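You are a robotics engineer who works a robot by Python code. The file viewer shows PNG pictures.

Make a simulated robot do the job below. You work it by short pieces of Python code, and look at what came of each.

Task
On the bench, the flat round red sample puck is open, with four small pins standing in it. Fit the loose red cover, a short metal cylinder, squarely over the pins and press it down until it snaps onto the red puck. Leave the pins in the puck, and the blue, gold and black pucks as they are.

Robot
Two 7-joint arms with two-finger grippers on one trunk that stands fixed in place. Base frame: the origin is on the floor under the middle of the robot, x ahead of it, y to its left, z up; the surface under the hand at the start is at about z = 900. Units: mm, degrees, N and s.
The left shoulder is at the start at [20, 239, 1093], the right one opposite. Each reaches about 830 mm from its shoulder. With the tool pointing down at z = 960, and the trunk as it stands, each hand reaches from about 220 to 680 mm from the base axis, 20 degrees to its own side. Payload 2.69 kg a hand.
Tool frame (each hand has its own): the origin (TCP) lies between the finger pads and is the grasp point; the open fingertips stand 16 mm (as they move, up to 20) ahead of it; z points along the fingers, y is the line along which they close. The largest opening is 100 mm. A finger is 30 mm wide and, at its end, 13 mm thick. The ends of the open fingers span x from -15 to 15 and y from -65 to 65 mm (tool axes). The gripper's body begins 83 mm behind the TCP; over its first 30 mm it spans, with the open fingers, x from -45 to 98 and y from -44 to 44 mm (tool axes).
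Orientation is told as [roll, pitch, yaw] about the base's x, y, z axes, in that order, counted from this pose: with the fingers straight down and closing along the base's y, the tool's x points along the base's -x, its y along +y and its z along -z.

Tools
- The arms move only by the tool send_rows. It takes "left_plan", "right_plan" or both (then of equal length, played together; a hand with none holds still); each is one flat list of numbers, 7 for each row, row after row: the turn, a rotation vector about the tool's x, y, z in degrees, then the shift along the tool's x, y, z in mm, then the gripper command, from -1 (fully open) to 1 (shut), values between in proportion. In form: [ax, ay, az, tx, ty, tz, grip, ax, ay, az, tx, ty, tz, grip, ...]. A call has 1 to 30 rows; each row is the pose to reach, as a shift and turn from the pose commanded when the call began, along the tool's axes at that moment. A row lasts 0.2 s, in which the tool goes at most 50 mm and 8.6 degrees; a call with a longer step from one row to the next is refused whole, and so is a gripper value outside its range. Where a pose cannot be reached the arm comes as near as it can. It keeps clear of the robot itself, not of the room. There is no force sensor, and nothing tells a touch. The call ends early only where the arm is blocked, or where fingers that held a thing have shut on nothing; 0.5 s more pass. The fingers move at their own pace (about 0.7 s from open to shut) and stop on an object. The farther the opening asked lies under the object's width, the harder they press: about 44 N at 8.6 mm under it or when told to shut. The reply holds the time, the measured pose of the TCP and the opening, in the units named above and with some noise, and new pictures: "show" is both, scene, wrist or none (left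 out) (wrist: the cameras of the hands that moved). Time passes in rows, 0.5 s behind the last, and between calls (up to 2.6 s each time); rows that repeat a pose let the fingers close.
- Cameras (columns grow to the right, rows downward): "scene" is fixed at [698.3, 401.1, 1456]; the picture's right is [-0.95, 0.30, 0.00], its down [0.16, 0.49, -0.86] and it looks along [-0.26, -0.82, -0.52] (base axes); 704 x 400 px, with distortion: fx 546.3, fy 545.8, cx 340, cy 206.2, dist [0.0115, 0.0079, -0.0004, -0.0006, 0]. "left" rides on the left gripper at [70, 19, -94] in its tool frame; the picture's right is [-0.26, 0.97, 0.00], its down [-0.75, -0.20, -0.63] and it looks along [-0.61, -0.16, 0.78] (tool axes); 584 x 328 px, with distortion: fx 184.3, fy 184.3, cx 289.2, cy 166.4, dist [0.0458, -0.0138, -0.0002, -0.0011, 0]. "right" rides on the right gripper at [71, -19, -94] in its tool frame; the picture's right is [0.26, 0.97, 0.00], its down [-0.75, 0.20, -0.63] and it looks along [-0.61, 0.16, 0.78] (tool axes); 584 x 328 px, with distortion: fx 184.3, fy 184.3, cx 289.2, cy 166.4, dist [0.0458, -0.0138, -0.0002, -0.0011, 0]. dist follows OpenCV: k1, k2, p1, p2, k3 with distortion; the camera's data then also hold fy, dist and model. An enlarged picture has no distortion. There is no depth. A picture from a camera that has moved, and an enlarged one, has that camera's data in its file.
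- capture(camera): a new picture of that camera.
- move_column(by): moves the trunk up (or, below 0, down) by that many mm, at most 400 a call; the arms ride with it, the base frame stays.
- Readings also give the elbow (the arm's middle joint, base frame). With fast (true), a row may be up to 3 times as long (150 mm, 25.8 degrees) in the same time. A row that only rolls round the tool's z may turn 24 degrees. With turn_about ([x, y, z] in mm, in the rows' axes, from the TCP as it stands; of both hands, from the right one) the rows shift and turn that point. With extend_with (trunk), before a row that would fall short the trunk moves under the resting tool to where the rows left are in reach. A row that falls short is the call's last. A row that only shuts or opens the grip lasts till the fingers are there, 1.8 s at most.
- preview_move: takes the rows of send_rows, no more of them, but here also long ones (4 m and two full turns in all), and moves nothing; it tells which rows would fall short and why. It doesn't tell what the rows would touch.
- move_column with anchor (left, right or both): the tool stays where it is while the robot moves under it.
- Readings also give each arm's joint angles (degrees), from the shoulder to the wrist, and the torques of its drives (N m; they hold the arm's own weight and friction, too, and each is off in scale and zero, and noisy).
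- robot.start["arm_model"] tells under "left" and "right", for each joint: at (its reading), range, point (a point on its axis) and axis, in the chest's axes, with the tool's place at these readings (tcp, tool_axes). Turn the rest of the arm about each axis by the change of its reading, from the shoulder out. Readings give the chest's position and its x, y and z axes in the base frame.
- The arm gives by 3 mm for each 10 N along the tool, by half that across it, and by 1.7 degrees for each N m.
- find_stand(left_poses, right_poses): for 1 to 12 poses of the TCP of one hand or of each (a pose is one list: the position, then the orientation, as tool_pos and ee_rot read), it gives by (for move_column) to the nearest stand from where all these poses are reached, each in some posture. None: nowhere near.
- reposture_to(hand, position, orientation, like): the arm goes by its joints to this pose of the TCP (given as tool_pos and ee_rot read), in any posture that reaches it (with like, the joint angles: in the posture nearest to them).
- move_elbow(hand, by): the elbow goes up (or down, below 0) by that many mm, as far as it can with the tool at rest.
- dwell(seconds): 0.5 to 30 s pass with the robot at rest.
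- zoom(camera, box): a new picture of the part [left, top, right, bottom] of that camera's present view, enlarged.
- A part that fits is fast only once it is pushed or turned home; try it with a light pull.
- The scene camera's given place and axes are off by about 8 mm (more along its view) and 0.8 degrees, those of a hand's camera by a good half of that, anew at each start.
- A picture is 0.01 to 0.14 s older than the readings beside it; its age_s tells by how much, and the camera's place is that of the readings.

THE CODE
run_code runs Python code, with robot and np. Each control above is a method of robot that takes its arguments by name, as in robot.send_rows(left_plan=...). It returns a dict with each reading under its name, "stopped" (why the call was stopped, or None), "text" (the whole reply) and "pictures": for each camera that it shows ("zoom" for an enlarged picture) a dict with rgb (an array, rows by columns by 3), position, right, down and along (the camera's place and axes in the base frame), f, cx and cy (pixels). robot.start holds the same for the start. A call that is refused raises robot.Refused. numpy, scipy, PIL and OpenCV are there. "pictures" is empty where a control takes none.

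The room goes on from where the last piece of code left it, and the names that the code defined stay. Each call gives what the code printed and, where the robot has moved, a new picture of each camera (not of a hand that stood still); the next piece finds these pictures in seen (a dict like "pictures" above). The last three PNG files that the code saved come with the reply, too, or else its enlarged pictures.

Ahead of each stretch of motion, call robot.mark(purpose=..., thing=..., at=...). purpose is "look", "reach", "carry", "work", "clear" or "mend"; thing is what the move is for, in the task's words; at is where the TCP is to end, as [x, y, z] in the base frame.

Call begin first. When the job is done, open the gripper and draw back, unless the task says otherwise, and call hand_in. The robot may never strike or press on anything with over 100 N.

Request:
begin()

```text
The code runs in /workdir/runs/start0.
time_s: 0.0
left_tool_pos: [430.9, 20.0, 1180.4]
left_ee_rot: [0.1, 0.0, 0.0]
left_gripper_width: 100.0
left_joint angles: [159.7, -8.1, 31.5, 71.8, -4.5, -86.0, 32.5]
left_joint torques: [17.9, 8.56, 1.04, -7.44, -0.09, 0.0, -0.15]
left_elbow: [152.3, 181.5, 1379.8]
right_tool_pos: [467.0, -391.4, 1110.0]
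right_ee_rot: [0.1, 0.1, 0.0]
right_gripper_width: 100.0
right_joint angles: [158.7, 12.9, -12.2, 81.8, -7.2, -73.7, -14.3]
right_joint torques: [11.36, -4.57, 1.59, -6.36, 0.12, -0.01, -0.17]
right_elbow: [157.0, -318.4, 1372.1]
trunk travel left (down, up): [-319.0, 371.0]
chest position: [18.8, -0.5, 1091.6]
chest axes: [[0.9999, 0.0, -0.0173], [0.0, 1.0, 0.0001], [0.0173, -0.0001, 0.9999]]
at 0 s; pictures: scene, right, left
```

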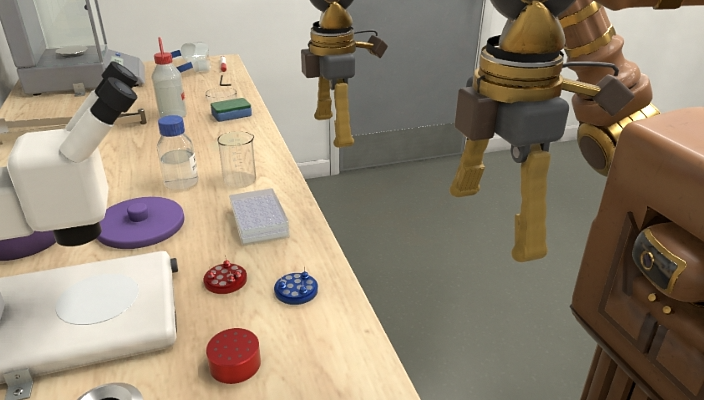

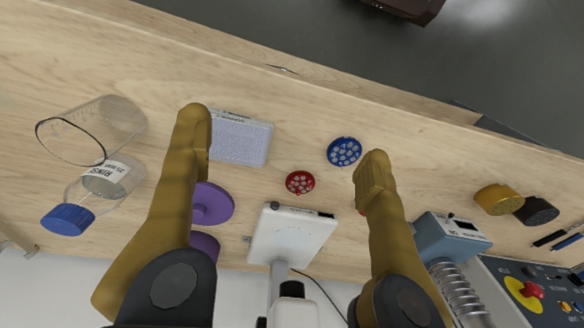

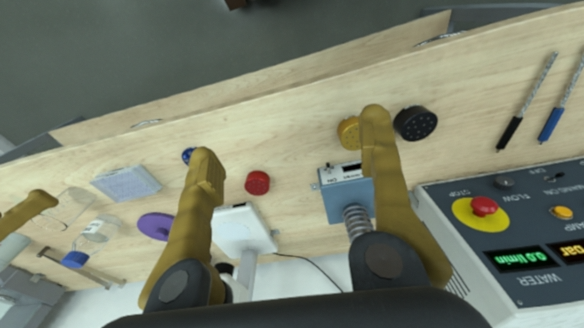

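```python
from PIL import Image
import cv2
print(robot.start.keys())
for k,v in robot.start['pictures'].items():
    print(k,{a:b for a,b in v.items() if a!='rgb'})
print(robot.start['arm_model'])
def zs(cam,box,name):
    r=robot.zoom(camera=cam,box=box)
    p=r['pictures']['zoom']
    Image.fromarray(p['rgb']).save(name+'.png')
    print(name,p['rgb'].shape,{a:b for a,b in p.items() if a!='rgb'})
    return p
zp=zs('scene',[190,245,260,305],'z_puck')
zc=zs('scene',[195,320,275,390],'z_cover')
zr=zs('right',[270,155,330,210],'z_r')
```

```text
dict_keys(['stopped', 'text', 'time_s', 'left_tool_pos', 'left_ee_rot', 'left_gripper_width', 'left_joint angles', 'left_joint torques', 'left_elbow', 'right_tool_pos', 'right_ee_rot', 'right_gripper_width', 'right_joint angles', 'right_joint torques', 'right_elbow', 'trunk travel left (down, up)', 'chest position', 'chest axes', 'pictures', 'arm_model'])
scene {'position': array([ 698.3,  401.1, 1456. ]), 'right': array([-0.9537,  0.3008,  0.    ]), 'down': array([ 0.1551,  0.4919, -0.8567]), 'along': array([-0.2577, -0.8171, -0.5158]), 'f': 546.3, 'cx': 340.0, 'cy': 206.2, 'fy': 545.8, 'dist': array([ 0.0115,  0.0079, -0.0004, -0.0006,  0.    ]), 'model': 'radial', 'age_s': 0.104}
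right {'position': array([ 397.9, -411.5, 1205.1]), 'right': array([-0.2585,  0.966 ,  0.0016]), 'down': array([0.7508, 0.1999, 0.6295]), 'along': array([ 0.6079,  0.1641, -0.7769]), 'f': 184.3, 'cx': 289.2, 'cy': 166.4, 'fy': 184.3, 'dist': array([ 0.0458, -0.0138, -0.0002, -0.0011,  0.    ]), 'model': 'radial', 'age_s': 0.1}
left {'position': array([ 359.9,   39.3, 1276.1]), 'right': array([0.2577, 0.9662, 0.0028]), 'down': array([ 0.7507, -0.202 ,  0.6289]), 'along': array([ 0.6082, -0.1599, -0.7774]), 'f': 184.3, 'cx': 289.2, 'cy': 166.4, 'fy': 184.3, 'dist': array([ 0.0458, -0.0138, -0.0002, -0.0011,  0.    ]), 'model': 'radial', 'age_s': 0.118}
{'left': {'at': [159.71, -8.14, 31.52, 71.78, -4.52, -86.03, 32.5], 'range': [[-66.0, 170.0], [-23.0, 147.0], [-147.0, 147.0], [2.0, 144.0], [-164.0, 164.0], [-115.0, 115.0], [-172.0, 172.0]], 'point': [[1.1, 169.8, 0.4], [1.1, 238.9, 0.4], [32.8, 225.2, 90.8], [129.7, 177.9, 291.2], [212.0, 127.7, 316.8], [382.7, 19.3, 308.3], [384.5, 19.4, 253.3]], 'axis': [[0.0, -1.0, 0.0001], [-0.9438, 0.0, 0.3306], [-0.3273, 0.1415, -0.9343], [0.5333, 0.8439, -0.059], [-0.8433, 0.5359, 0.0419], [-0.5369, -0.8434, -0.0198], [-0.0337, -0.0019, 0.9994]], 'slides': [False, False, False, False, False, False, False], 'tcp': [389.6, 19.7, 103.4], 'tool_axes': [[-0.9994, 0.0, -0.0337], [-0.0001, 1.0, 0.0019], [0.0337, 0.0019, -0.9994]]}, 'right': {'at': [158.74, 12.89, -12.22, 81.84, -7.22, -73.72, -14.26], 'range': [[-66.0, 170.0], [-23.0, 147.0], [-147.0, 147.0], [2.0, 144.0], [-164.0, 164.0], [-115.0, 115.0], [-172.0, 172.0]], 'point': [[1.1, -169.7, 0.4], [1.1, -238.8, 0.5], [33.8, -260.3, 88.9], [136.6, -316.8, 283.9], [232.2, -344.9, 288.6], [422.3, -392.6, 238.2], [424.1, -392.5, 183.2]], 'axis': [[0.0, -1.0, 0.0001], [0.9381, 0.0, -0.3464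], [0.3377, -0.223, 0.9145], [0.274, 0.9527, 0.1312], [0.9393, -0.2358, -0.2492], [-0.2459, -0.9693, -0.0095], [0.0336, 0.0012, -0.9994]], 'slides': [False, False, False, False, False, False, False], 'tcp': [429.2, -392.4, 33.3], 'tool_axes': [[-0.9994, -0.0003, -0.0336], [-0.0004, 1.0, 0.0012], [0.0336, 0.0012, -0.9994]]}}
z_puck (397, 704, 3) {'position': array([ 698.3,  401.1, 1456. ]), 'right': array([-0.9537,  0.3008,  0.    ]), 'down': array([ 0.1551,  0.4919, -0.8567]), 'along': array([-0.2577, -0.8171, -0.5158]), 'f': 3610.7, 'cx': 1111.0, 'cy': -256.3, 'age_s': 0.104}
z_cover (397, 704, 3) {'position': array([ 698.3,  401.1, 1456. ]), 'right': array([-0.9537,  0.3008,  0.    ]), 'down': array([ 0.1551,  0.4919, -0.8567]), 'along': array([-0.2577, -0.8171, -0.5158]), 'f': 3094.9, 'cx': 945.7, 'cy': -644.4, 'age_s': 0.104}
z_r (327, 584, 3) {'position': array([ 397.9, -411.5, 1205.1]), 'right': array([-0.2585,  0.966 ,  0.0016]), 'down': array([0.7508, 0.1999, 0.6295]), 'along': array([ 0.6079,  0.1641, -0.7769]), 'f': 1098.0, 'cx': 227.8, 'cy': 67.9, 'age_s': 0.1}
at 0 s; pictures: z_puck.png, z_cover.png, z_r.png
```

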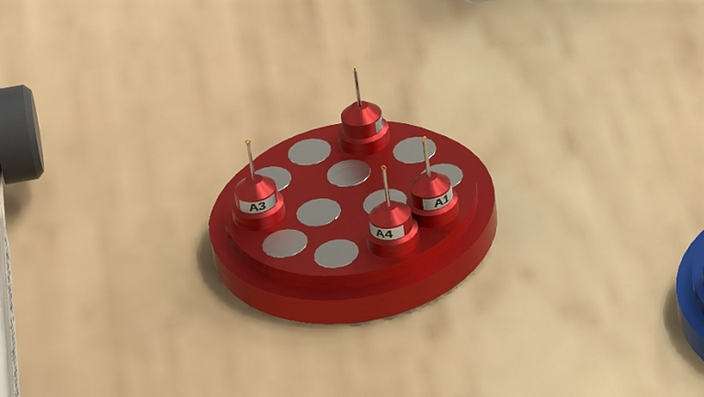

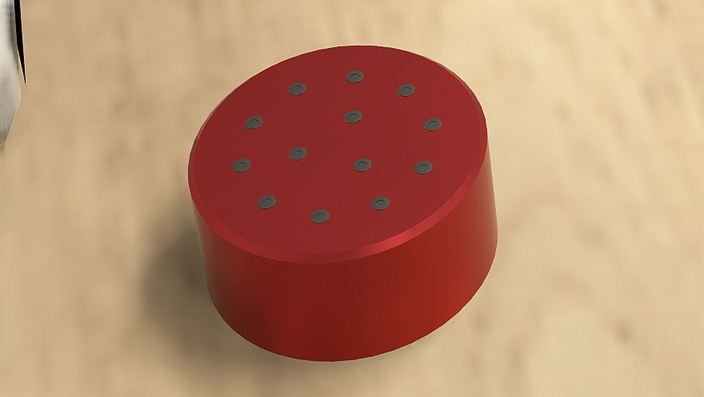

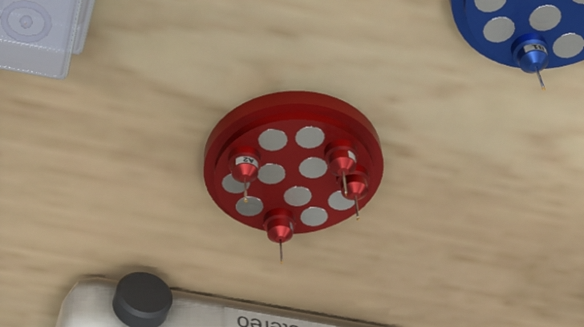

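```python
zl=zs('left',[228,155,288,210],'z_l')
zm=zs('scene',[0,40,340,400],'z_mic')
zm2=zs('right',[180,130,420,328],'z_mic2')
```

```text
z_l (327, 584, 3) {'position': array([ 359.9,   39.3, 1276.1]), 'right': array([0.2577, 0.9662, 0.0028]), 'down': array([ 0.7507, -0.202 ,  0.6289]), 'along': array([ 0.6082, -0.1599, -0.7774]), 'f': 1098.0, 'cx': 476.5, 'cy': 67.9, 'age_s': 0.118}
z_mic (397, 704, 3) {'position': array([ 698.3,  401.1, 1456. ]), 'right': array([-0.9537,  0.3008,  0.    ]), 'down': array([ 0.1551,  0.4919, -0.8567]), 'along': array([-0.2577, -0.8171, -0.5158]), 'f': 602.3, 'cx': 404.5, 'cy': 183.0, 'age_s': 0.104}
z_mic2 (327, 584, 3) {'position': array([ 397.9, -411.5, 1205.1]), 'right': array([-0.2585,  0.966 ,  0.0016]), 'down': array([0.7508, 0.1999, 0.6295]), 'along': array([ 0.6079,  0.1641, -0.7769]), 'f': 311.2, 'cx': 274.0, 'cy': 61.2, 'age_s': 0.1}
at 0 s; pictures: z_l.png, z_mic.png, z_mic2.png
```

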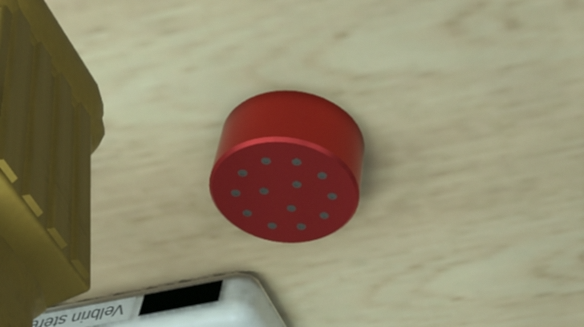

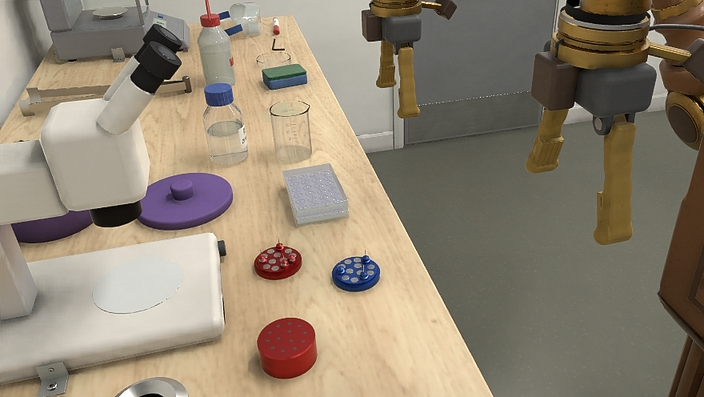

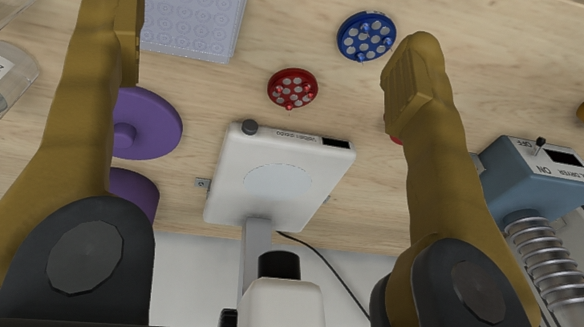

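```python
from scipy.spatial.transform import Rotation as Rot
from scipy.optimize import least_squares
np.set_printoptions(precision=2,suppress=True,linewidth=160)
def ray(p,u,v):
    fy=p.get('fy',p['f'])
    if 'dist' in p:
        K=np.array([[p['f'],0,p['cx']],[0,fy,p['cy']],[0,0,1]])
        x,y=cv2.undistortPoints(np.array([[[u,v]]],float),K,np.array(p['dist']))[0,0]
    else:
        x,y=(u-p['cx'])/p['f'],(v-p['cy'])/fy
    d=p['along']+x*p['right']+y*p['down']
    return np.array(p['position'],float),d/np.linalg.norm(d)
def onz(p,u,v,z):
    o,d=ray(p,u,v); return o+d*(z-o[2])/d[2]
def proj(p,X):
    X=np.atleast_2d(X)-p['position']
    x=X@p['right']/(X@p['along']); y=X@p['down']/(X@p['along'])
    if 'dist' in p:
        k1,k2,p1,p2,k3=p['dist']; r2=x*x+y*y; s=1+k1*r2+k2*r2*r2+k3*r2**3
        x,y=x*s+2*p1*x*y+p2*(r2+2*x*x),y*s+p1*(r2+2*y*y)+2*p2*x*y
    return np.c_[p['f']*x+p['cx'],p.get('fy',p['f'])*y+p['cy']]
def tri(*obs):
    A=np.zeros((3,3));b=np.zeros(3);rs=[]
    for p,u,v in obs:
        o,d=ray(p,u,v);M=np.eye(3)-np.outer(d,d);A+=M;b+=M@o;rs.append((o,M))
    X=np.linalg.solve(A,b)
    return X,[round(float(np.linalg.norm(M@(X-o))),2) for o,M in rs]
cs=np.array([(355,77), (406,90), (433,124), (423,168), (380,203), (320,217), (267,202), (242,165), (254,122), (297,89),(353,117), (363,165), (298,153)],float)
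cl=np.array([(266,161), (296,162), (322,176), (332,196), (324,215), (301,226), (272,226), (247,213), (235,193), (242,173),(297,184), (291,208), (264,191)],float)
print('cover top',tri((zc,*cs[:10].mean(0)),(zl,*cl[:10].mean(0))))
print('pin tips',tri((zp,355,68),(zr,281,262)),tri((zp,248,141),(zr,357,219)),tri((zp,424,138),(zr,245,199)))
S=robot.start['pictures']
for z in (925,930,935,940):
    for p,c in((zc,cs),(zl,cl)):
        P=np.array([onz(p,*q,z) for q in c]);m=P[:10].mean(0)
        print(z,m,np.linalg.norm(P-m,axis=1),np.degrees(np.arctan2((P-m)[:,1],(P-m)[:,0])))
print('puck',tri((zp,353,200),(zr,293,177)))
print('mic knob',tri((S['scene'],174,265),(S['right'],274,205)))
print('blue',tri((S['scene'],296,285),(S['right'],344,152)))
print('bottle cap',tri((S['scene'],171,121),(S['right'],61,226),(S['left'],72,262)))
print('purple',tri((S['scene'],137,206),(S['right'],198,212),(S['left'],158,233)))
```

```text
cover top (array([ 676.23, -132.83,  932.85]), [0.52, 0.52])
pin tips (array([ 665.09, -316.67,  952.94]), [6.59, 6.59]) (array([ 678.45, -294.93,  936.84]), [12.53, 12.53]) (array([ 655.53, -327.06,  927.42]), [13.54, 13.54])
925 [ 675.98 -141.82  925.  ] [22.14 22.19 22.29 22.19 22.12 22.38 22.19 22.11 22.24 22.2   9.17  9.4   9.23] [-108.47 -144.17  179.89  143.21  107.45   71.7    35.93   -0.71  -36.7   -72.25 -120.49  119.68   -1.1 ]
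925 [ 683.24 -136.31  925.  ] [21.74 21.77 21.78 21.8  21.7  21.54 22.13 21.82 21.98 21.89  9.48  9.05  8.98] [ 179.78  144.5   107.6    72.47   36.89    0.47  -35.46  -71.63 -107.72 -143.6   120.21    0.09 -119.84]
930 [ 676.19 -136.71  930.  ] [21.93 21.98 22.08 21.98 21.91 22.17 21.98 21.9  22.03 22.    9.08  9.31  9.15] [-108.47 -144.17  179.89  143.21  107.45   71.7    35.93   -0.71  -36.7   -72.25 -120.49  119.68   -1.1 ]
930 [ 678.63 -133.81  930.  ] [21.43 21.46 21.47 21.49 21.39 21.23 21.81 21.51 21.67 21.58  9.34  8.92  8.85] [ 179.78  144.5   107.6    72.47   36.89    0.47  -35.46  -71.63 -107.72 -143.6   120.21    0.09 -119.84]
935 [ 676.4 -131.6  935. ] [21.72 21.77 21.87 21.77 21.71 21.96 21.78 21.69 21.82 21.79  9.    9.22  9.06] [-108.47 -144.17  179.89  143.21  107.45   71.7    35.93   -0.71  -36.7   -72.25 -120.49  119.68   -1.1 ]
935 [ 674.03 -131.31  935.  ] [21.12 21.15 21.16 21.18 21.08 20.92 21.5  21.2  21.35 21.27  9.21  8.79  8.73] [ 179.78  144.5   107.6    72.47   36.89    0.47  -35.46  -71.63 -107.72 -143.6   120.21    0.09 -119.84]
940 [ 676.61 -126.49  940.  ] [21.51 21.56 21.66 21.56 21.5  21.75 21.57 21.48 21.62 21.58  8.91  9.13  8.97] [-108.47 -144.17  179.89  143.21  107.45   71.7    35.93   -0.71  -36.7   -72.25 -120.49  119.68   -1.1 ]
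940 [ 669.42 -128.81  940.  ] [20.81 20.84 20.85 20.87 20.77 20.62 21.18 20.89 21.04 20.96  9.07  8.66  8.6 ] [ 179.78  144.5   107.6    72.47   36.89    0.47  -35.46  -71.63 -107.72 -143.6   120.21    0.09 -119.84]
puck (array([ 667.06, -312.44,  913.77]), [2.42, 2.42])
mic knob (array([ 742.07, -355.14,  920.3 ]), [1.86, 1.86])
blue (array([ 564.54, -256.29,  911.29]), [1.62, 1.62])
bottle cap (array([ 714.23, -662.92, 1041.02]), [3.4, 4.34, 7.16])
purple (array([ 792.74, -523.41,  935.8 ]), [6.26, 0.84, 6.54])
at 0 s; pictures: none, as the robot has not moved
```

```python
ps=np.array([(309,152),(348,173),(414,150),(318,212),(284,243),(336,254)],float)
pr=np.array([(272,139),(310,137),(313,167),(271,173),(297,196),(314,216),(341,199),(249,206),(236,183)],float)
for p,c in((zp,ps),(zr,pr)):
    P=np.array([onz(p,*q,913) for q in c]);print(P)
P=np.array([onz(zr,*q,913) for q in pr]);m=P[2:5].mean(0);print(m,np.linalg.norm(P-m,axis=1),np.degrees(np.arctan2((P-m)[:,1],(P-m)[:,0])))
print('cover rim',[np.linalg.norm(onz(zc,*q,933)-onz(zc,*cs[:10].mean(0),933)) for q in [(189,172),(487,125),(360,45),(310,262)]])
for ori in ([0,0,0],[0,-15,0],[0,-30,0],[0,0,-30],[0,0,30],[0,0,90],[0,0,-90]):
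    r=robot.find_stand(right_poses=[[676,-133,922]+ori,[676,-133,990]+ori,[667,-312,990]+ori,[667,-312,925]+ori])
    print(ori,r['text'])
Image.fromarray(cv2.resize(zp['rgb'][40:350,180:520],None,fx=3,fy=3,interpolation=cv2.INTER_CUBIC)).save('a.png')
zg=zs('left',[325,95,445,160],'z_gold')
zh=zs('scene',[440,60,600,270],'z_hand')
```

```text
[[ 673.19 -332.99  913.  ]
 [ 665.13 -321.7   913.  ]
 [ 648.5  -326.04  913.  ]
 [ 673.94 -308.59  913.  ]
 [ 683.05 -299.17  913.  ]
 [ 671.8  -291.33  913.  ]]
[[ 654.3  -325.81  913.  ]
 [ 649.83 -312.83  913.  ]
 [ 663.89 -307.19  913.  ]
 [ 670.85 -321.32  913.  ]
 [ 679.97 -308.38  913.  ]
 [ 688.74 -298.82  913.  ]
 [ 677.23 -291.77  913.  ]
 [ 689.85 -324.46  913.  ]
 [ 679.22 -332.5   913.  ]]
[ 671.57 -312.3   913.  ] [21.93 21.74  9.22  9.05  9.27 21.83 21.29 21.96 21.6 ] [-141.95 -178.58  146.38  -94.57   24.99   38.13   74.58  -33.64  -69.25]
cover rim [np.float64(33.51081694474032), np.float64(34.15087193657811), np.float64(32.78807963079382), np.float64(34.900904471728424)]
[0, 0, 0] by: None
[0, -15, 0] by: None
[0, -30, 0] by: 0.0
[0, 0, -30] by: None
[0, 0, 30] by: None
[0, 0, 90] by: None
[0, 0, -90] by: None
z_gold (327, 584, 3) {'position': array([ 359.9,   39.3, 1276.1]), 'right': array([0.26, 0.97, 0.  ]), 'down': array([ 0.75, -0.2 ,  0.63]), 'along': array([ 0.61, -0.16, -0.78]), 'f': 921.2, 'cx': -177.9, 'cy': 356.1, 'age_s': 0.118}
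z_hand (397, 704, 3) {'position': array([ 698.3,  401.1, 1456. ]), 'right': array([-0.95,  0.3 ,  0.  ]), 'down': array([ 0.16,  0.49, -0.86]), 'along': array([-0.26, -0.82, -0.52]), 'f': 1032.0, 'cx': 12.5, 'cy': 276.1, 'age_s': 0.104}
at 0 s; pictures: scene, a.png, z_gold.png, z_hand.png
```

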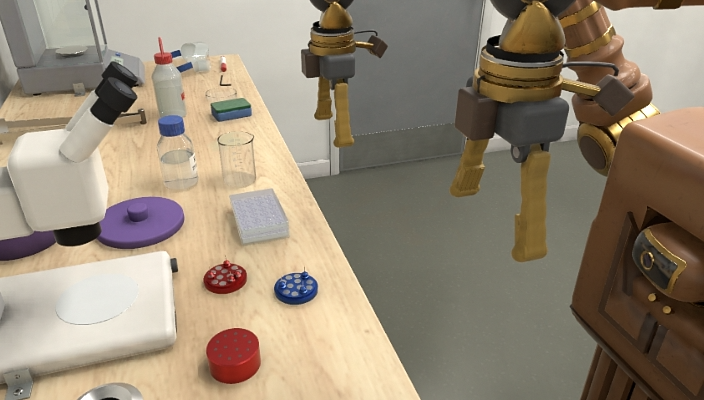

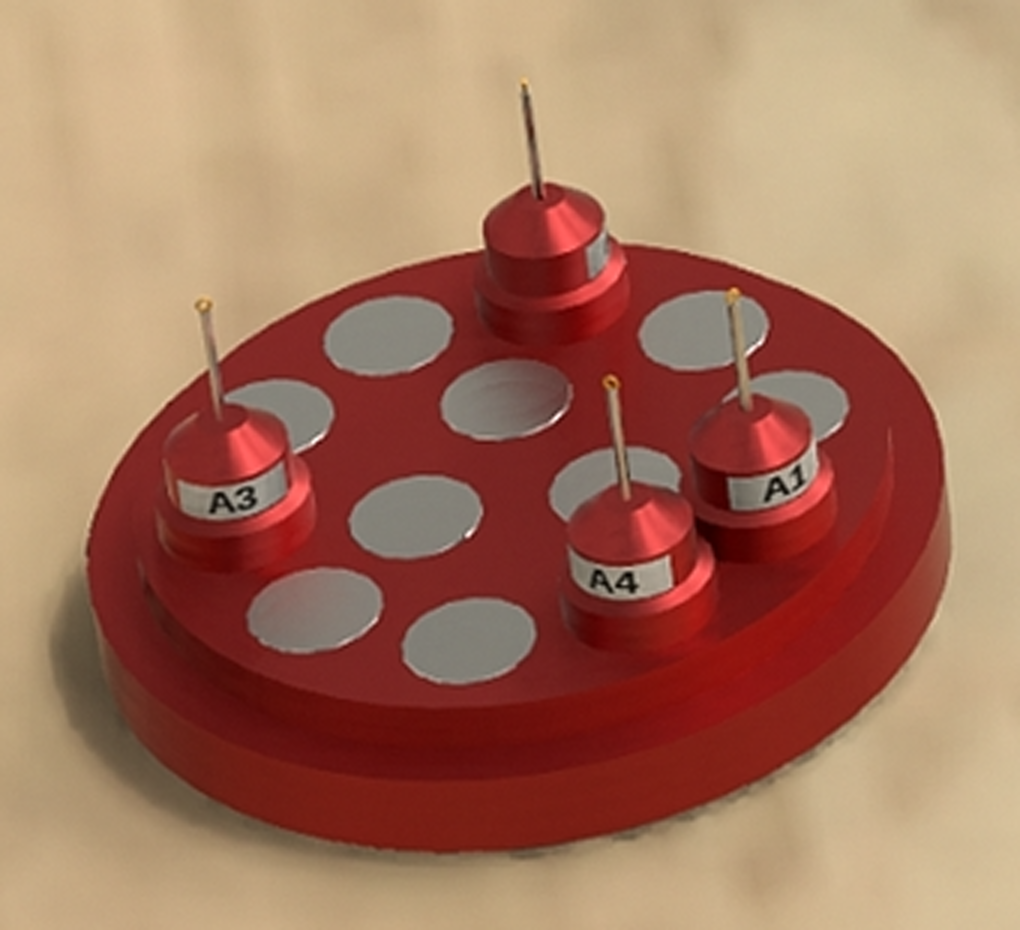

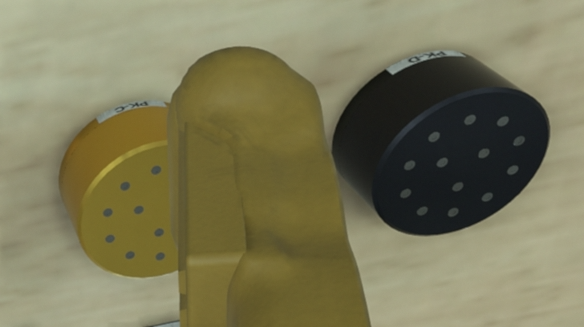

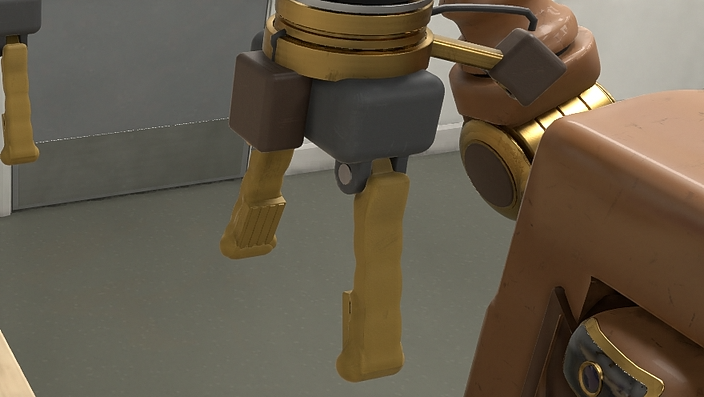

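```python
za=zs('scene',[440,130,560,270],'z_f1')
zb=zs('right',[150,90,250,200],'z_f2')
zb2=zs('right',[325,135,425,240],'z_f3')
for yaw in (-20,-7,0,10):
  for pit in (-16,-18,-20,-22,-25,-28):
    ori=[0,pit,yaw]
    r=robot.find_stand(right_poses=[[676,-133,922]+ori,[676,-133,975]+ori,[669,-312,975]+ori,[669,-312,925]+ori])
    print(ori,r['text'])
```

```text
z_f1 (397, 704, 3) {'position': array([ 698.3,  401.1, 1456. ]), 'right': array([-0.95,  0.3 ,  0.  ]), 'down': array([ 0.16,  0.49, -0.86]), 'along': array([-0.26, -0.82, -0.52]), 'f': 1547.4, 'cx': -100.9, 'cy': 215.7, 'age_s': 0.104}
z_f2 (327, 584, 3) {'position': array([ 397.9, -411.5, 1205.1]), 'right': array([-0.26,  0.97,  0.  ]), 'down': array([0.75, 0.2 , 0.63]), 'along': array([ 0.61,  0.16, -0.78]), 'f': 553.1, 'cx': 554.1, 'cy': 226.8, 'age_s': 0.1}
z_f3 (327, 584, 3) {'position': array([ 397.9, -411.5, 1205.1]), 'right': array([-0.26,  0.97,  0.  ]), 'down': array([0.75, 0.2 , 0.63]), 'along': array([ 0.61,  0.16, -0.78]), 'f': 578.1, 'cx': 26.9, 'cy': 98.0, 'age_s': 0.1}
[0, -16, -20] by: None
[0, -18, -20] by: None
[0, -20, -20] by: None
[0, -22, -20] by: None
[0, -25, -20] by: None
[0, -28, -20] by: 0.0
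[0, -16, -7] by: None
[0, -18, -7] by: None
[0, -20, -7] by: None
[0, -22, -7] by: None
[0, -25, -7] by: 0.0
[0, -28, -7] by: 0.0
[0, -16, 0] by: None
[0, -18, 0] by: None
[0, -20, 0] by: None
[0, -22, 0] by: None
[0, -25, 0] by: 0.0
[0, -28, 0] by: 0.0
[0, -16, 10] by: None
[0, -18, 10] by: None
[0, -20, 10] by: None
[0, -22, 10] by: None
[0, -25, 10] by: 0.0
[0, -28, 10] by: 0.0
at 0 s; pictures: scene, z_f1.png, z_f2.png, z_f3.png
```

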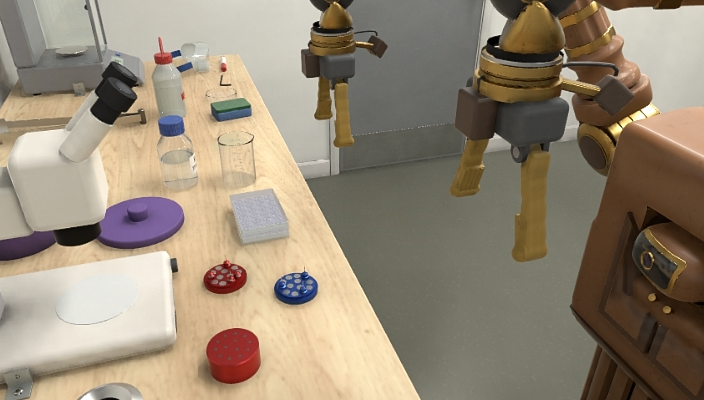

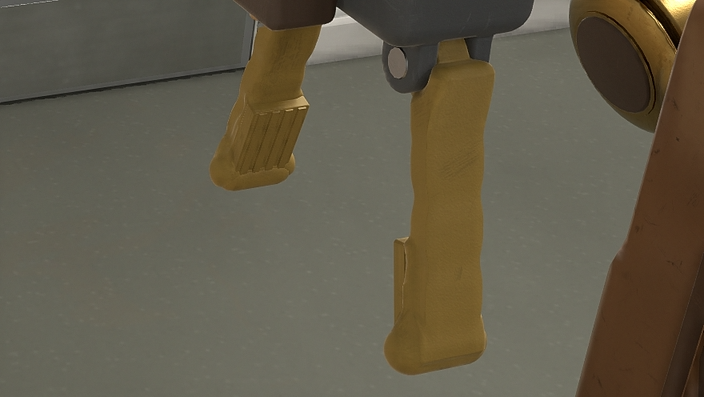

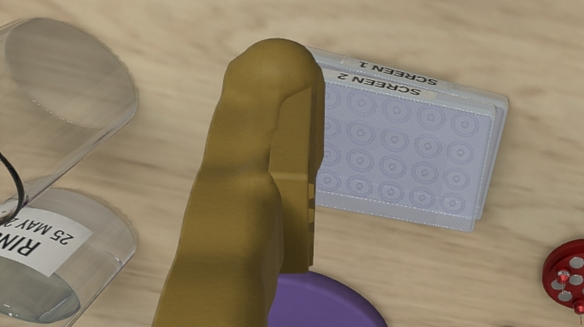

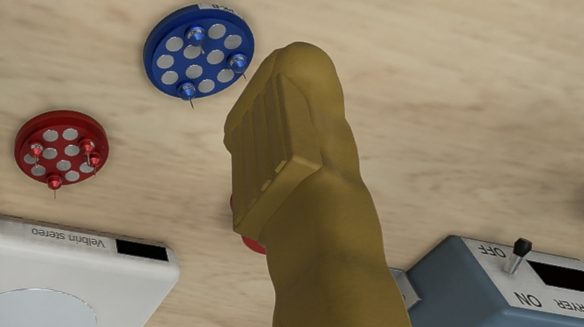

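```python
R0=np.diag([-1.,1,-1])
def Rof(rpy): return Rot.from_euler('xyz',rpy,degrees=True).as_matrix()@R0
st=robot.start
def totool(p,pos,rpy):
    R=Rof(rpy);q=dict(p)
    q['position']=R.T@(p['position']-np.array(pos))
    for k in('right','down','along'): q[k]=R.T@p[k]
    return q
tb=totool(zb,st['right_tool_pos'],st['right_ee_rot']);tb2=totool(zb2,st['right_tool_pos'],st['right_ee_rot'])
print(tb['position'],tb['right'],tb['down'],tb['along'])
M=np.array([1,-1,1.])
tbm=dict(tb)
for k in('position','right','down','along'): tbm[k]=tb[k]*M
print('prox near',tri((tb2,288,155),(tbm,309,180)))
print('prox far',tri((tb2,235,228),(tbm,308,272)))
print('dist near',tri((tb2,278,75),(tbm,314,83)))
def onx(p,u,v,x):
    o,d=ray(p,u,v); return o+d*(x-o[0])/d[0]
for x in (10,12,14): print(x,onx(tb2,288,155,x),onx(tb2,235,228,-x),onx(tb2,278,75,x),onx(tb2,224,140,-x))
# microscope
for q in [(166,250),(176,335)]: print('mic base',onz(S['scene'],*q,935))
for q in [(264,205),(337,221)]: print('mic base',onz(S['right'],*q,935))
def ony(p,u,v,y):
    o,d=ray(p,u,v); return o+d*(y-o[1])/d[1]
print('eyepiece',ony(S['scene'],137,95,-255),ony(S['scene'],138,78,-320),'head',ony(S['scene'],107,200,-290))
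print('blue',[onz(S['right'],*q,913) for q in [(326,152),(362,150)]])
print('plate',[onz(S['scene'],*q,925) for q in [(238,231),(288,222),(230,194),(272,189)]])
print('heater', [onz(S['left'],*q,950) for q in [(319,168),(329,222),(365,160)]])
```

```text
[ 69.27 -19.93 -95.01] [0.26 0.97 0.  ] [-0.75  0.2  -0.63] [-0.61  0.16  0.78]
prox near (array([  9.14,  45.67, -19.36]), [0.1, 0.1])
prox far (array([-11.91,  45.86, -19.98]), [0.13, 0.13])
dist near (array([ 9.95, 54.15,  8.78]), [1.02, 1.02])
10 [ 10.    44.82 -20.29] [-10.    44.39 -21.56] [10.   52.93  6.66] [-10.    49.85   5.59]
12 [ 12.    42.63 -22.81] [-12.    46.01 -19.71] [12.   50.47  3.23] [-12.    51.61   8.12]
14 [ 14.    40.45 -25.33] [-14.    47.63 -17.86] [14.   48.01 -0.2 ] [-14.    53.37  10.66]
mic base [ 749.94 -377.36  935.  ]
mic base [ 745.12 -173.41  935.  ]
mic base [ 732.53 -380.45  935.  ]
mic base [ 746.25 -195.74  935.  ]
eyepiece [ 739.17 -255.   1237.92] [ 738.   -320.   1238.05] head [ 804.49 -290.   1087.99]
blue [array([ 574.01, -290.82,  913.  ]), array([ 552.39, -226.88,  913.  ])]
plate [array([ 628.69, -413.4 ,  925.  ]), array([ 538.73, -415.62,  925.  ]), array([ 624.22, -548.9 ,  925.  ]), array([ 541.95, -543.99,  925.  ])]
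heater [array([637.33,  36.96, 950.  ]), array([852.8 ,  32.18, 950.  ]), array([640.94, 138.24, 950.  ])]
at 0 s; pictures: none, as the robot has not moved
```

```python
cmd={'p':np.array([467.0,-391.4,1110.0]),'R':Rof([0,0,0]),'g':-1.0}
log=[]
def rows_of(poses):
    out=[]
    for p,R,g in poses:
        rv=Rot.from_matrix(cmd['R'].T@R).as_rotvec(degrees=True)
        out+= [*map(float,rv),*map(float,cmd['R'].T@(np.array(p)-cmd['p'])),float(g)]
    return out
def ease(t): return 0.5-0.5*np.cos(np.pi*t)
def bez(P,s):
    P=[np.array(p,float) for p in P]
    while len(P)>1: P=[a+(b-a)*s for a,b in zip(P,P[1:])]
    return P[0]
def path(pts,R1,n,g=None,frm=None):
    p0,Ra,g0=frm if frm else (cmd['p'],cmd['R'],cmd['g'])
    g=g0 if g is None else g
    rv=Rot.from_matrix(Ra.T@R1).as_rotvec()
    return [(bez([p0]+list(pts),ease(i/n)),Ra@Rot.from_rotvec(rv*ease(i/n)).as_matrix(),g) for i in range(1,n+1)]
def send(poses,**k):
    r=robot.send_rows(right_plan=rows_of(poses),**k)
    cmd['p'],cmd['R'],cmd['g']=np.array(poses[-1][0],float),poses[-1][1],poses[-1][2]
    log.append((dict(cmd),r))
    print('stopped',r['stopped'],'t',r['time_s'],'cmd',cmd['p'],'meas',r['right_tool_pos'],r['right_ee_rot'],'w',r['right_gripper_width'])
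    print(' q',r['right_joint angles'],'tau',r['right_joint torques'],'chest',r['chest position'])
    return r
P=path([[650,-133,980]],Rof([0,-30,0]),13)
print(robot.preview_move(right_plan=rows_of(P+[([676,-133,926],Rof([0,-30,0]),-1),([676,-133,975],Rof([0,-30,0]),-1),([670,-312,975],Rof([0,-30,0]),-1),([673,-312,922],Rof([0,-30,0]),-1)]))['text'])
```

```text
every row is in reach
at 0 s; pictures: scene
```

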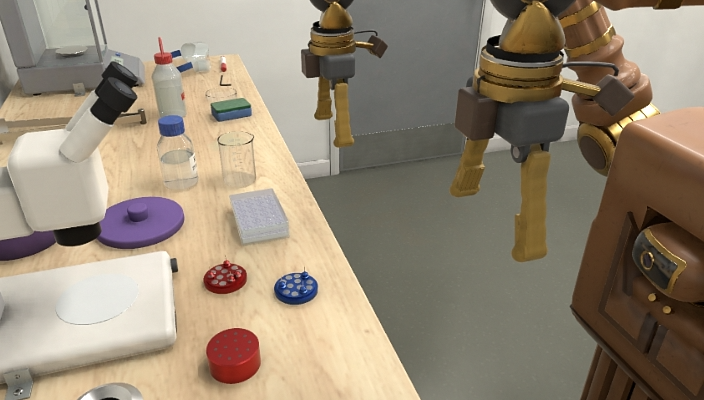

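```python
robot.mark(purpose='reach',thing='red cover',at=[676,-133,926])
r1=send(P,show='wrist')
p1=r1['pictures']['right']
def zat(cam,pic,X,half,name):
    u,v=proj(pic,np.array(X,float))[0]
    return zs(cam,[int(u-half),int(v-half),int(u+half),int(v+half)],name)
z1c=zat('right',p1,[676,-133,920],55,'z1c')
print(proj(p1,np.array([670,-312,913.])))
z1p=zat('right',p1,[670,-312,915],50,'z1p')
```

```text
stopped None t 4.0 cmd [ 650. -133.  980.] meas [649.3, -134.6, 979.7] [-0.1, -29.7, -0.1] w 100.0
 q [136.0, -13.4, 1.4, 76.8, 4.3, -28.1, 9.7] tau [16.46, 3.14, -0.28, -6.02, 0.1, 0.59, -0.18] chest [18.8, -0.4, 1091.6]
z1c (327, 584, 3) {'position': array([ 540.8, -153.5, 1027.1]), 'right': array([-0.22,  0.97, -0.13]), 'down': array([0.34, 0.2 , 0.92]), 'along': array([ 0.91,  0.16, -0.37]), 'f': 556.5, 'cx': 280.4, 'cy': 325.4, 'age_s': 0.115}
[[52.5  34.74]]
Traceback (most recent call last):
  File "code8", line 10, in <module>
    z1p=zat('right',p1,[670,-312,915],50,'z1p')
  File "code8", line 7, in zat
    return zs(cam,[int(u-half),int(v-half),int(u+half),int(v+half)],name)
  File "code1", line 9, in zs
    r=robot.zoom(camera=cam,box=box)
Refused: -13 is not a number from 0 to 328
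at 4 s; pictures: scene, right, z1c.png
```

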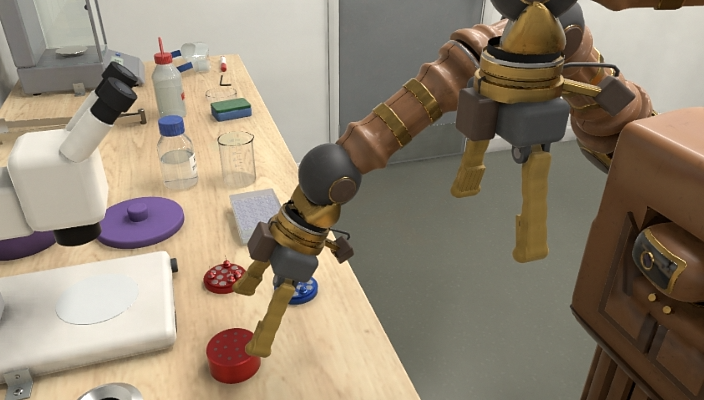

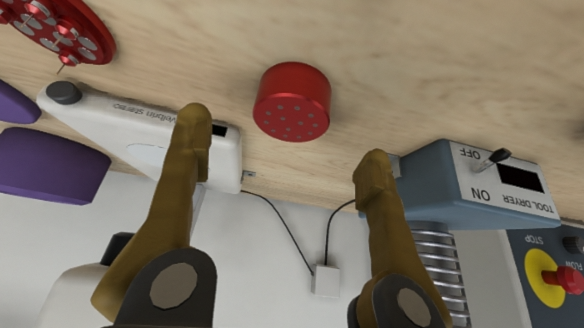

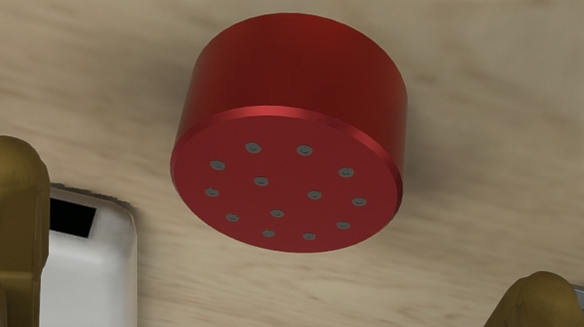

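```python
from scipy import ndimage as ndi
z1p=zs('right',[0,0,130,80],'z1p')
z1s=zs('scene',[195,255,310,390],'z1s')
def pattern(x,y,z,yaw,Ro=21.8,Ri=9.15):
    a=np.radians(np.r_[np.arange(10)*36,np.arange(3)*120]+yaw);r=np.r_[[Ro]*10,[Ri]*3]
    return np.c_[x+r*np.cos(a),y+r*np.sin(a),np.full(13,z)]
def blobs(p,amin=15,amax=4000,thr=0.62):
    im=p['rgb'].astype(float)
    g=(im[...,1]+1)/(im[...,0]+1)
    lab,n=ndi.label(ndi.gaussian_filter(g,0.6)>thr)
    out=[]
    for i,sl in enumerate(ndi.find_objects(lab)):
        m=ndi.binary_fill_holes(lab[sl]==i+1);a=m.sum()
        if amin<=a<=amax:
            yy,xx=np.nonzero(m);C=np.cov(xx,yy)+np.eye(2)/12
            fill=a/(4*np.pi*np.sqrt(np.linalg.det(C)))
            out.append((xx.mean()+sl[1].start,yy.mean()+sl[0].start,a,fill))
    return np.array(out)
for n,p in dict(zc=zc,zl=zl,z1c=z1c,zp=zp,zr=zr,z1p=z1p).items():
    print(n);print(np.round(blobs(p),3).tolist())
```

```text
z1p (327, 584, 3) {'position': array([ 540.8, -153.5, 1027.1]), 'right': array([-0.22,  0.97, -0.13]), 'down': array([0.34, 0.2 , 0.92]), 'along': array([ 0.91,  0.16, -0.37]), 'f': 737.1, 'cx': 1169.6, 'cy': 659.1, 'age_s': 0.115}
z1s (397, 704, 3) {'position': array([ 698.3,  401.1, 1456. ]), 'right': array([-0.95,  0.3 ,  0.  ]), 'down': array([ 0.16,  0.49, -0.86]), 'along': array([-0.26, -0.82, -0.52]), 'f': 1605.8, 'cx': 608.8, 'cy': -143.5, 'age_s': 0.12}
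zc
[[354.612, 76.164, 152.0, 0.986], [296.768, 88.374, 155.0, 0.987], [405.787, 89.51, 155.0, 0.987], [352.701, 116.191, 157.0, 0.985], [253.605, 121.822, 157.0, 0.985], [432.116, 123.701, 164.0, 0.988], [297.144, 152.982, 167.0, 0.988], [241.141, 165.053, 170.0, 0.988], [362.154, 164.337, 169.0, 0.988], [422.831, 166.983, 172.0, 0.988], [266.166, 201.406, 175.0, 0.988], [379.834, 202.72, 175.0, 0.989], [319.475, 215.972, 181.0, 0.99]]
zl
[[265.326, 160.435, 46.0, 0.957], [296.0, 161.426, 47.0, 0.961], [242.085, 172.468, 47.0, 0.964], [321.723, 175.106, 47.0, 0.962], [296.5, 184.0, 44.0, 0.958], [263.442, 190.558, 43.0, 0.96], [235.159, 192.591, 44.0, 0.963], [331.682, 195.682, 44.0, 0.954], [290.927, 207.634, 41.0, 0.953], [246.85, 212.575, 40.0, 0.955], [323.619, 215.119, 42.0, 0.954], [271.625, 225.275, 40.0, 0.955], [300.714, 226.19, 42.0, 0.949]]
z1c
[[252.695, 147.347, 118.0, 0.983], [304.016, 149.887, 124.0, 0.984], [217.27, 164.87, 100.0, 0.979], [345.784, 171.982, 111.0, 0.982], [260.823, 180.917, 96.0, 0.98], [211.313, 191.904, 83.0, 0.972], [314.128, 194.453, 86.0, 0.978], [358.575, 201.356, 87.0, 0.977], [276.792, 212.889, 72.0, 0.974], [231.631, 217.123, 65.0, 0.972], [342.889, 224.847, 72.0, 0.971], [268.049, 233.016, 61.0, 0.963], [308.683, 235.905, 63.0, 0.967]]
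zp
[[427.838, 165.959, 1727.0, 0.463], [309.076, 151.483, 893.0, 0.997], [347.033, 173.408, 848.0, 0.994], [383.15, 196.496, 641.0, 0.602], [257.203, 205.183, 394.0, 0.868], [318.148, 211.825, 959.0, 0.997], [386.762, 232.432, 366.0, 0.865], [284.74, 243.221, 970.0, 0.997], [335.806, 253.148, 1006.0, 0.998]]
zr
[[309.44, 136.791, 516.0, 0.996], [272.377, 139.396, 507.0, 0.996], [351.511, 155.149, 47.0, 0.938], [246.044, 160.208, 159.0, 0.812], [312.751, 167.187, 482.0, 0.996], [270.825, 173.235, 463.0, 0.994], [242.437, 196.216, 788.0, 0.758], [344.489, 184.66, 47.0, 0.881], [297.401, 195.579, 439.0, 0.996], [340.003, 201.149, 362.0, 0.918], [313.611, 215.983, 422.0, 0.995], [290.933, 225.6, 15.0, 0.896]]
z1p
[[73.658, 8.643, 456.0, 0.97], [132.146, 5.458, 404.0, 0.883], [211.278, 45.156, 1780.0, 0.889], [20.683, 43.074, 837.0, 0.956], [183.456, 50.956, 68.0, 0.647], [12.523, 63.117, 128.0, 0.877], [251.162, 100.411, 1072.0, 0.916], [345.963, 145.055, 642.0, 0.923], [304.239, 133.891, 46.0, 0.841], [272.256, 180.067, 3755.0, 0.583], [394.44, 186.026, 1998.0, 0.996], [392.351, 224.962, 1691.0, 0.998]]
at 4 s; pictures: z1p.png, z1s.png
```

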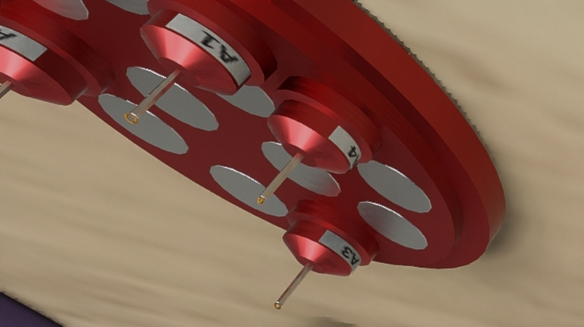

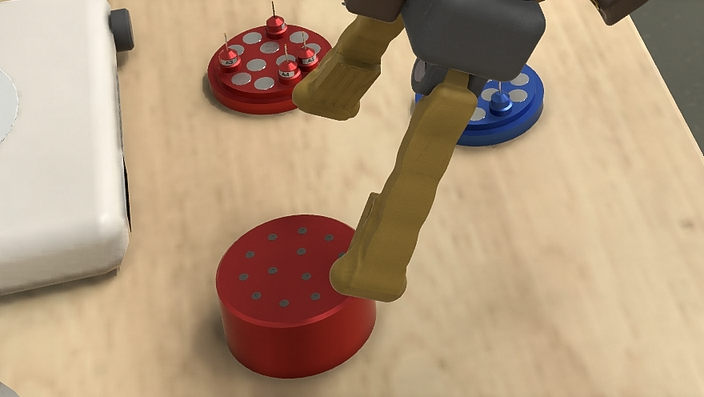

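```python
def adj(p,d):
    B=np.c_[p['right'],p['down'],p['along']]
    U,_,Vt=np.linalg.svd(B);B=U@Vt
    q=dict(p);q['position']=p['position']+B@d[:3]
    B2=B@Rot.from_rotvec(d[3:6],degrees=True).as_matrix()
    q['right'],q['down'],q['along']=B2.T
    return q
def match(p,B,pose,free=True):
    Pw=pattern(*pose);W=np.array([onz(p,b[0],b[1],pose[2]) for b in B])
    if free and len(B)==13: W=W-W.mean(0)+Pw.mean(0)
    D=np.linalg.norm(W[:,None]-Pw[None],axis=2)
    print('match',D.argmin(1),D.min(1).max().round(2))
    return D.argmin(1)
obs=[]
for nm,p,cam,pid in (('zc',zc,'scene',None),('zl',zl,'left',None),('z1c',z1c,'right',1)):
    B=blobs(p);obs.append((nm,p,cam,pid,'cover',match(p,B,(676,-133,933,0)),B[:,:2]))
for nm,p,cam,pid,po in (('zp',zp,'scene',None,(665.7,-312.5,913,145.5)),('zr',zr,'right',0,(671.6,-312.3,913,145.5)),('z1p',z1p,'right',1,(670,-312.3,913,145.5))):
    B=blobs(p);B=B[B[:,3]>0.9945];obs.append((nm,p,cam,pid,'puck',match(p,B,po),B[:,:2]))
def unpack(x):
    return dict(cover=x[0:4],puck=x[4:8],rr=x[8:10],scene=x[10:16],left=x[16:22],right=x[22:28],pose=x[28:].reshape(-1,6))
def res(x):
    d=unpack(x);r=[]
    for nm,p,cam,pid,ob,idx,uv in obs:
        q=adj(p,d[cam]+(d['pose'][pid] if pid is not None else 0))
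        r+=list(((proj(q,pattern(*d[ob],*d['rr'])[idx])-uv)/0.25).ravel())
    r+=list(d['scene']/[4,4,7,.5,.5,.5])+list(d['left']/[2.3,2.3,3.5,.28,.28,.28])+list(d['right']/[2.3,2.3,3.5,.28,.28,.28])
    r+=list((d['pose']/[.5,.5,.5,.1,.1,.1]).ravel())
    return np.array(r)
x0=np.r_[676,-133,933,0,668,-312,913,145.5,21.8,9.15,np.zeros(18+12)]
s=least_squares(res,x0);D=unpack(s.x);sd=unpack(np.sqrt(np.diag(np.linalg.inv(s.jac.T@s.jac))))
print(s.cost,len(s.fun))
for k in D: print(k,D[k],'+-',sd[k])
```

```text
match [ 7  8  6 12  9  5 10  0 11  4  1  3  2] 0.22
match [ 5  4  6  3 11 12  7  2 10  8  1  9  0] 0.57
match [ 6  5  7  4 12  8 11  3 10  9  2  0  1] 0.43
match [ 4 12  7  8] 0.23
match [ 1  2 10 12  7] 0.19
match [9 8] 7.13
13605.151365780228 130
cover [ 678.83 -133.95  925.74   -0.31] +- [1.73 1.79 1.92 0.15]
puck [ 672.4  -317.93  902.99  140.94] +- [1.76 2.07 2.   0.16]
rr [21.67  9.17] +- [0.08 0.04]
scene [26.26 11.5  12.42  0.07 -2.09  1.16] +- [2.17 1.81 2.83 0.08 0.13 0.11]
left [ 2.08 -0.69 -0.68  0.17 -0.11  0.41] +- [1.77 1.68 1.89 0.15 0.17 0.15]
right [-6.96  6.49 -2.15  2.51  1.14  2.88] +- [1.71 1.75 1.65 0.12 0.15 0.12]
pose [[-0.1   0.55 -0.07 -0.27 -0.69  0.88]
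 [-0.23 -0.24  0.02  0.59  0.84 -0.52]] +- [[0.49 0.48 0.49 0.09 0.09 0.09]
 [0.48 0.47 0.49 0.09 0.09 0.09]]
at 4 s; pictures: none, as the robot has not moved
```

```python
o=obs[-1];obs[-1]=o[:5]+(np.array([8,7]),o[6])
s=least_squares(res,x0);D=unpack(s.x);sd=unpack(np.sqrt(np.diag(np.linalg.inv(s.jac.T@s.jac))))
print(s.cost,len(s.fun))
for k in D: print(k,D[k],'+-',sd[k])
print(s.fun)
def circ(c,r,z,n=200):
    a=np.linspace(0,2*np.pi,n);return np.c_[c[0]+r*np.cos(a),c[1]+r*np.sin(a),np.full(n,z)]
def over(p,curves,name,sc=2):
    im=cv2.resize(p['rgb'],None,fx=sc,fy=sc,interpolation=cv2.INTER_CUBIC)
    for C in curves:
        for u,v in proj(p,C): cv2.circle(im,(int(round((u+.5)*sc-.5)),int(round((v+.5)*sc-.5))),1,(0,255,255),-1)
    Image.fromarray(im).save(name+'.png')
c=D['cover'];k=D['puck']
over(adj(z1c,D['right']+D['pose'][1]),[circ(c,33.5,c[2]-1.5,80),circ(c,33.5,c[2]-33,80)],'o1')
over(adj(zc,D['scene']),[circ(c,33.5,c[2]-1.5,80),circ(c,33.5,c[2]-33,80)],'o2')
over(adj(zp,D['scene']),[circ(k,29.5,k[2],80),circ(k,33.5,k[2]-5,80),circ(k,33.5,k[2]-13,80)],'o3')
```

```text
15.147787145814066 130
cover [ 679.25 -133.4   929.96   -0.14] +- [1.69 1.78 1.9  0.15]
puck [ 669.69 -310.66  909.33  146.21] +- [1.7  2.03 1.96 0.15]
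rr [21.57  9.03] +- [0.08 0.04]
scene [-0.36  3.84 11.1  -0.14 -0.34 -0.04] +- [2.19 1.8  2.76 0.08 0.13 0.11]
left [ 1.6   1.45 -0.97  0.08 -0.05  0.27] +- [1.76 1.68 1.88 0.15 0.17 0.15]
right [-1.06 -1.14  4.61  0.13  0.49 -0.12] +- [1.7  1.75 1.62 0.12 0.14 0.12]
pose [[-0.04 -0.35 -0.01  0.09 -0.03  0.02]
 [-0.01  0.29  0.11 -0.07  0.09 -0.03]] +- [[0.49 0.48 0.49 0.09 0.09 0.09]
 [0.48 0.47 0.49 0.09 0.09 0.09]]
[-0.41  0.18  0.35  0.04  0.07 -0.07 -0.08 -0.53 -0.21  0.48  0.04  0.35  0.81 -0.14  0.49  0.11 -0.03 -0.13 -0.34  0.06 -0.18 -0.   -0.21 -0.38 -0.21  0.16
  0.56  0.14  0.7   0.34 -0.12  0.26 -0.37  0.35 -0.57 -0.21  0.05 -0.09 -0.18 -0.1   0.79  0.21 -0.22  0.37 -0.87 -0.08  0.2  -0.36 -0.08 -0.45  0.11 -0.42
 -0.34 -0.32  0.31  0.35 -0.17 -0.46 -0.71  0.29 -0.09 -0.15  0.13  0.37 -0.27  0.37  0.39 -0.36 -0.17 -0.15  0.53  0.36  0.33 -0.21 -0.28  0.    0.34  0.04
  0.36  0.01 -0.44  0.44 -0.92 -0.97  0.92  0.42  0.21  0.04  0.07 -0.4   0.27  0.01 -0.53  0.39 -0.05 -0.17 -0.15 -1.06  0.25  1.1  -0.09  0.96  1.59 -0.27
 -0.68 -0.08  0.7   0.63 -0.28  0.28 -0.19  0.96 -0.46 -0.5   1.32  0.47  1.74 -0.42 -0.07 -0.69 -0.02  0.9  -0.25  0.2  -0.03  0.58  0.21 -0.73  0.87 -0.35]
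at 4 s; pictures: o1.png, o2.png, o3.png
```

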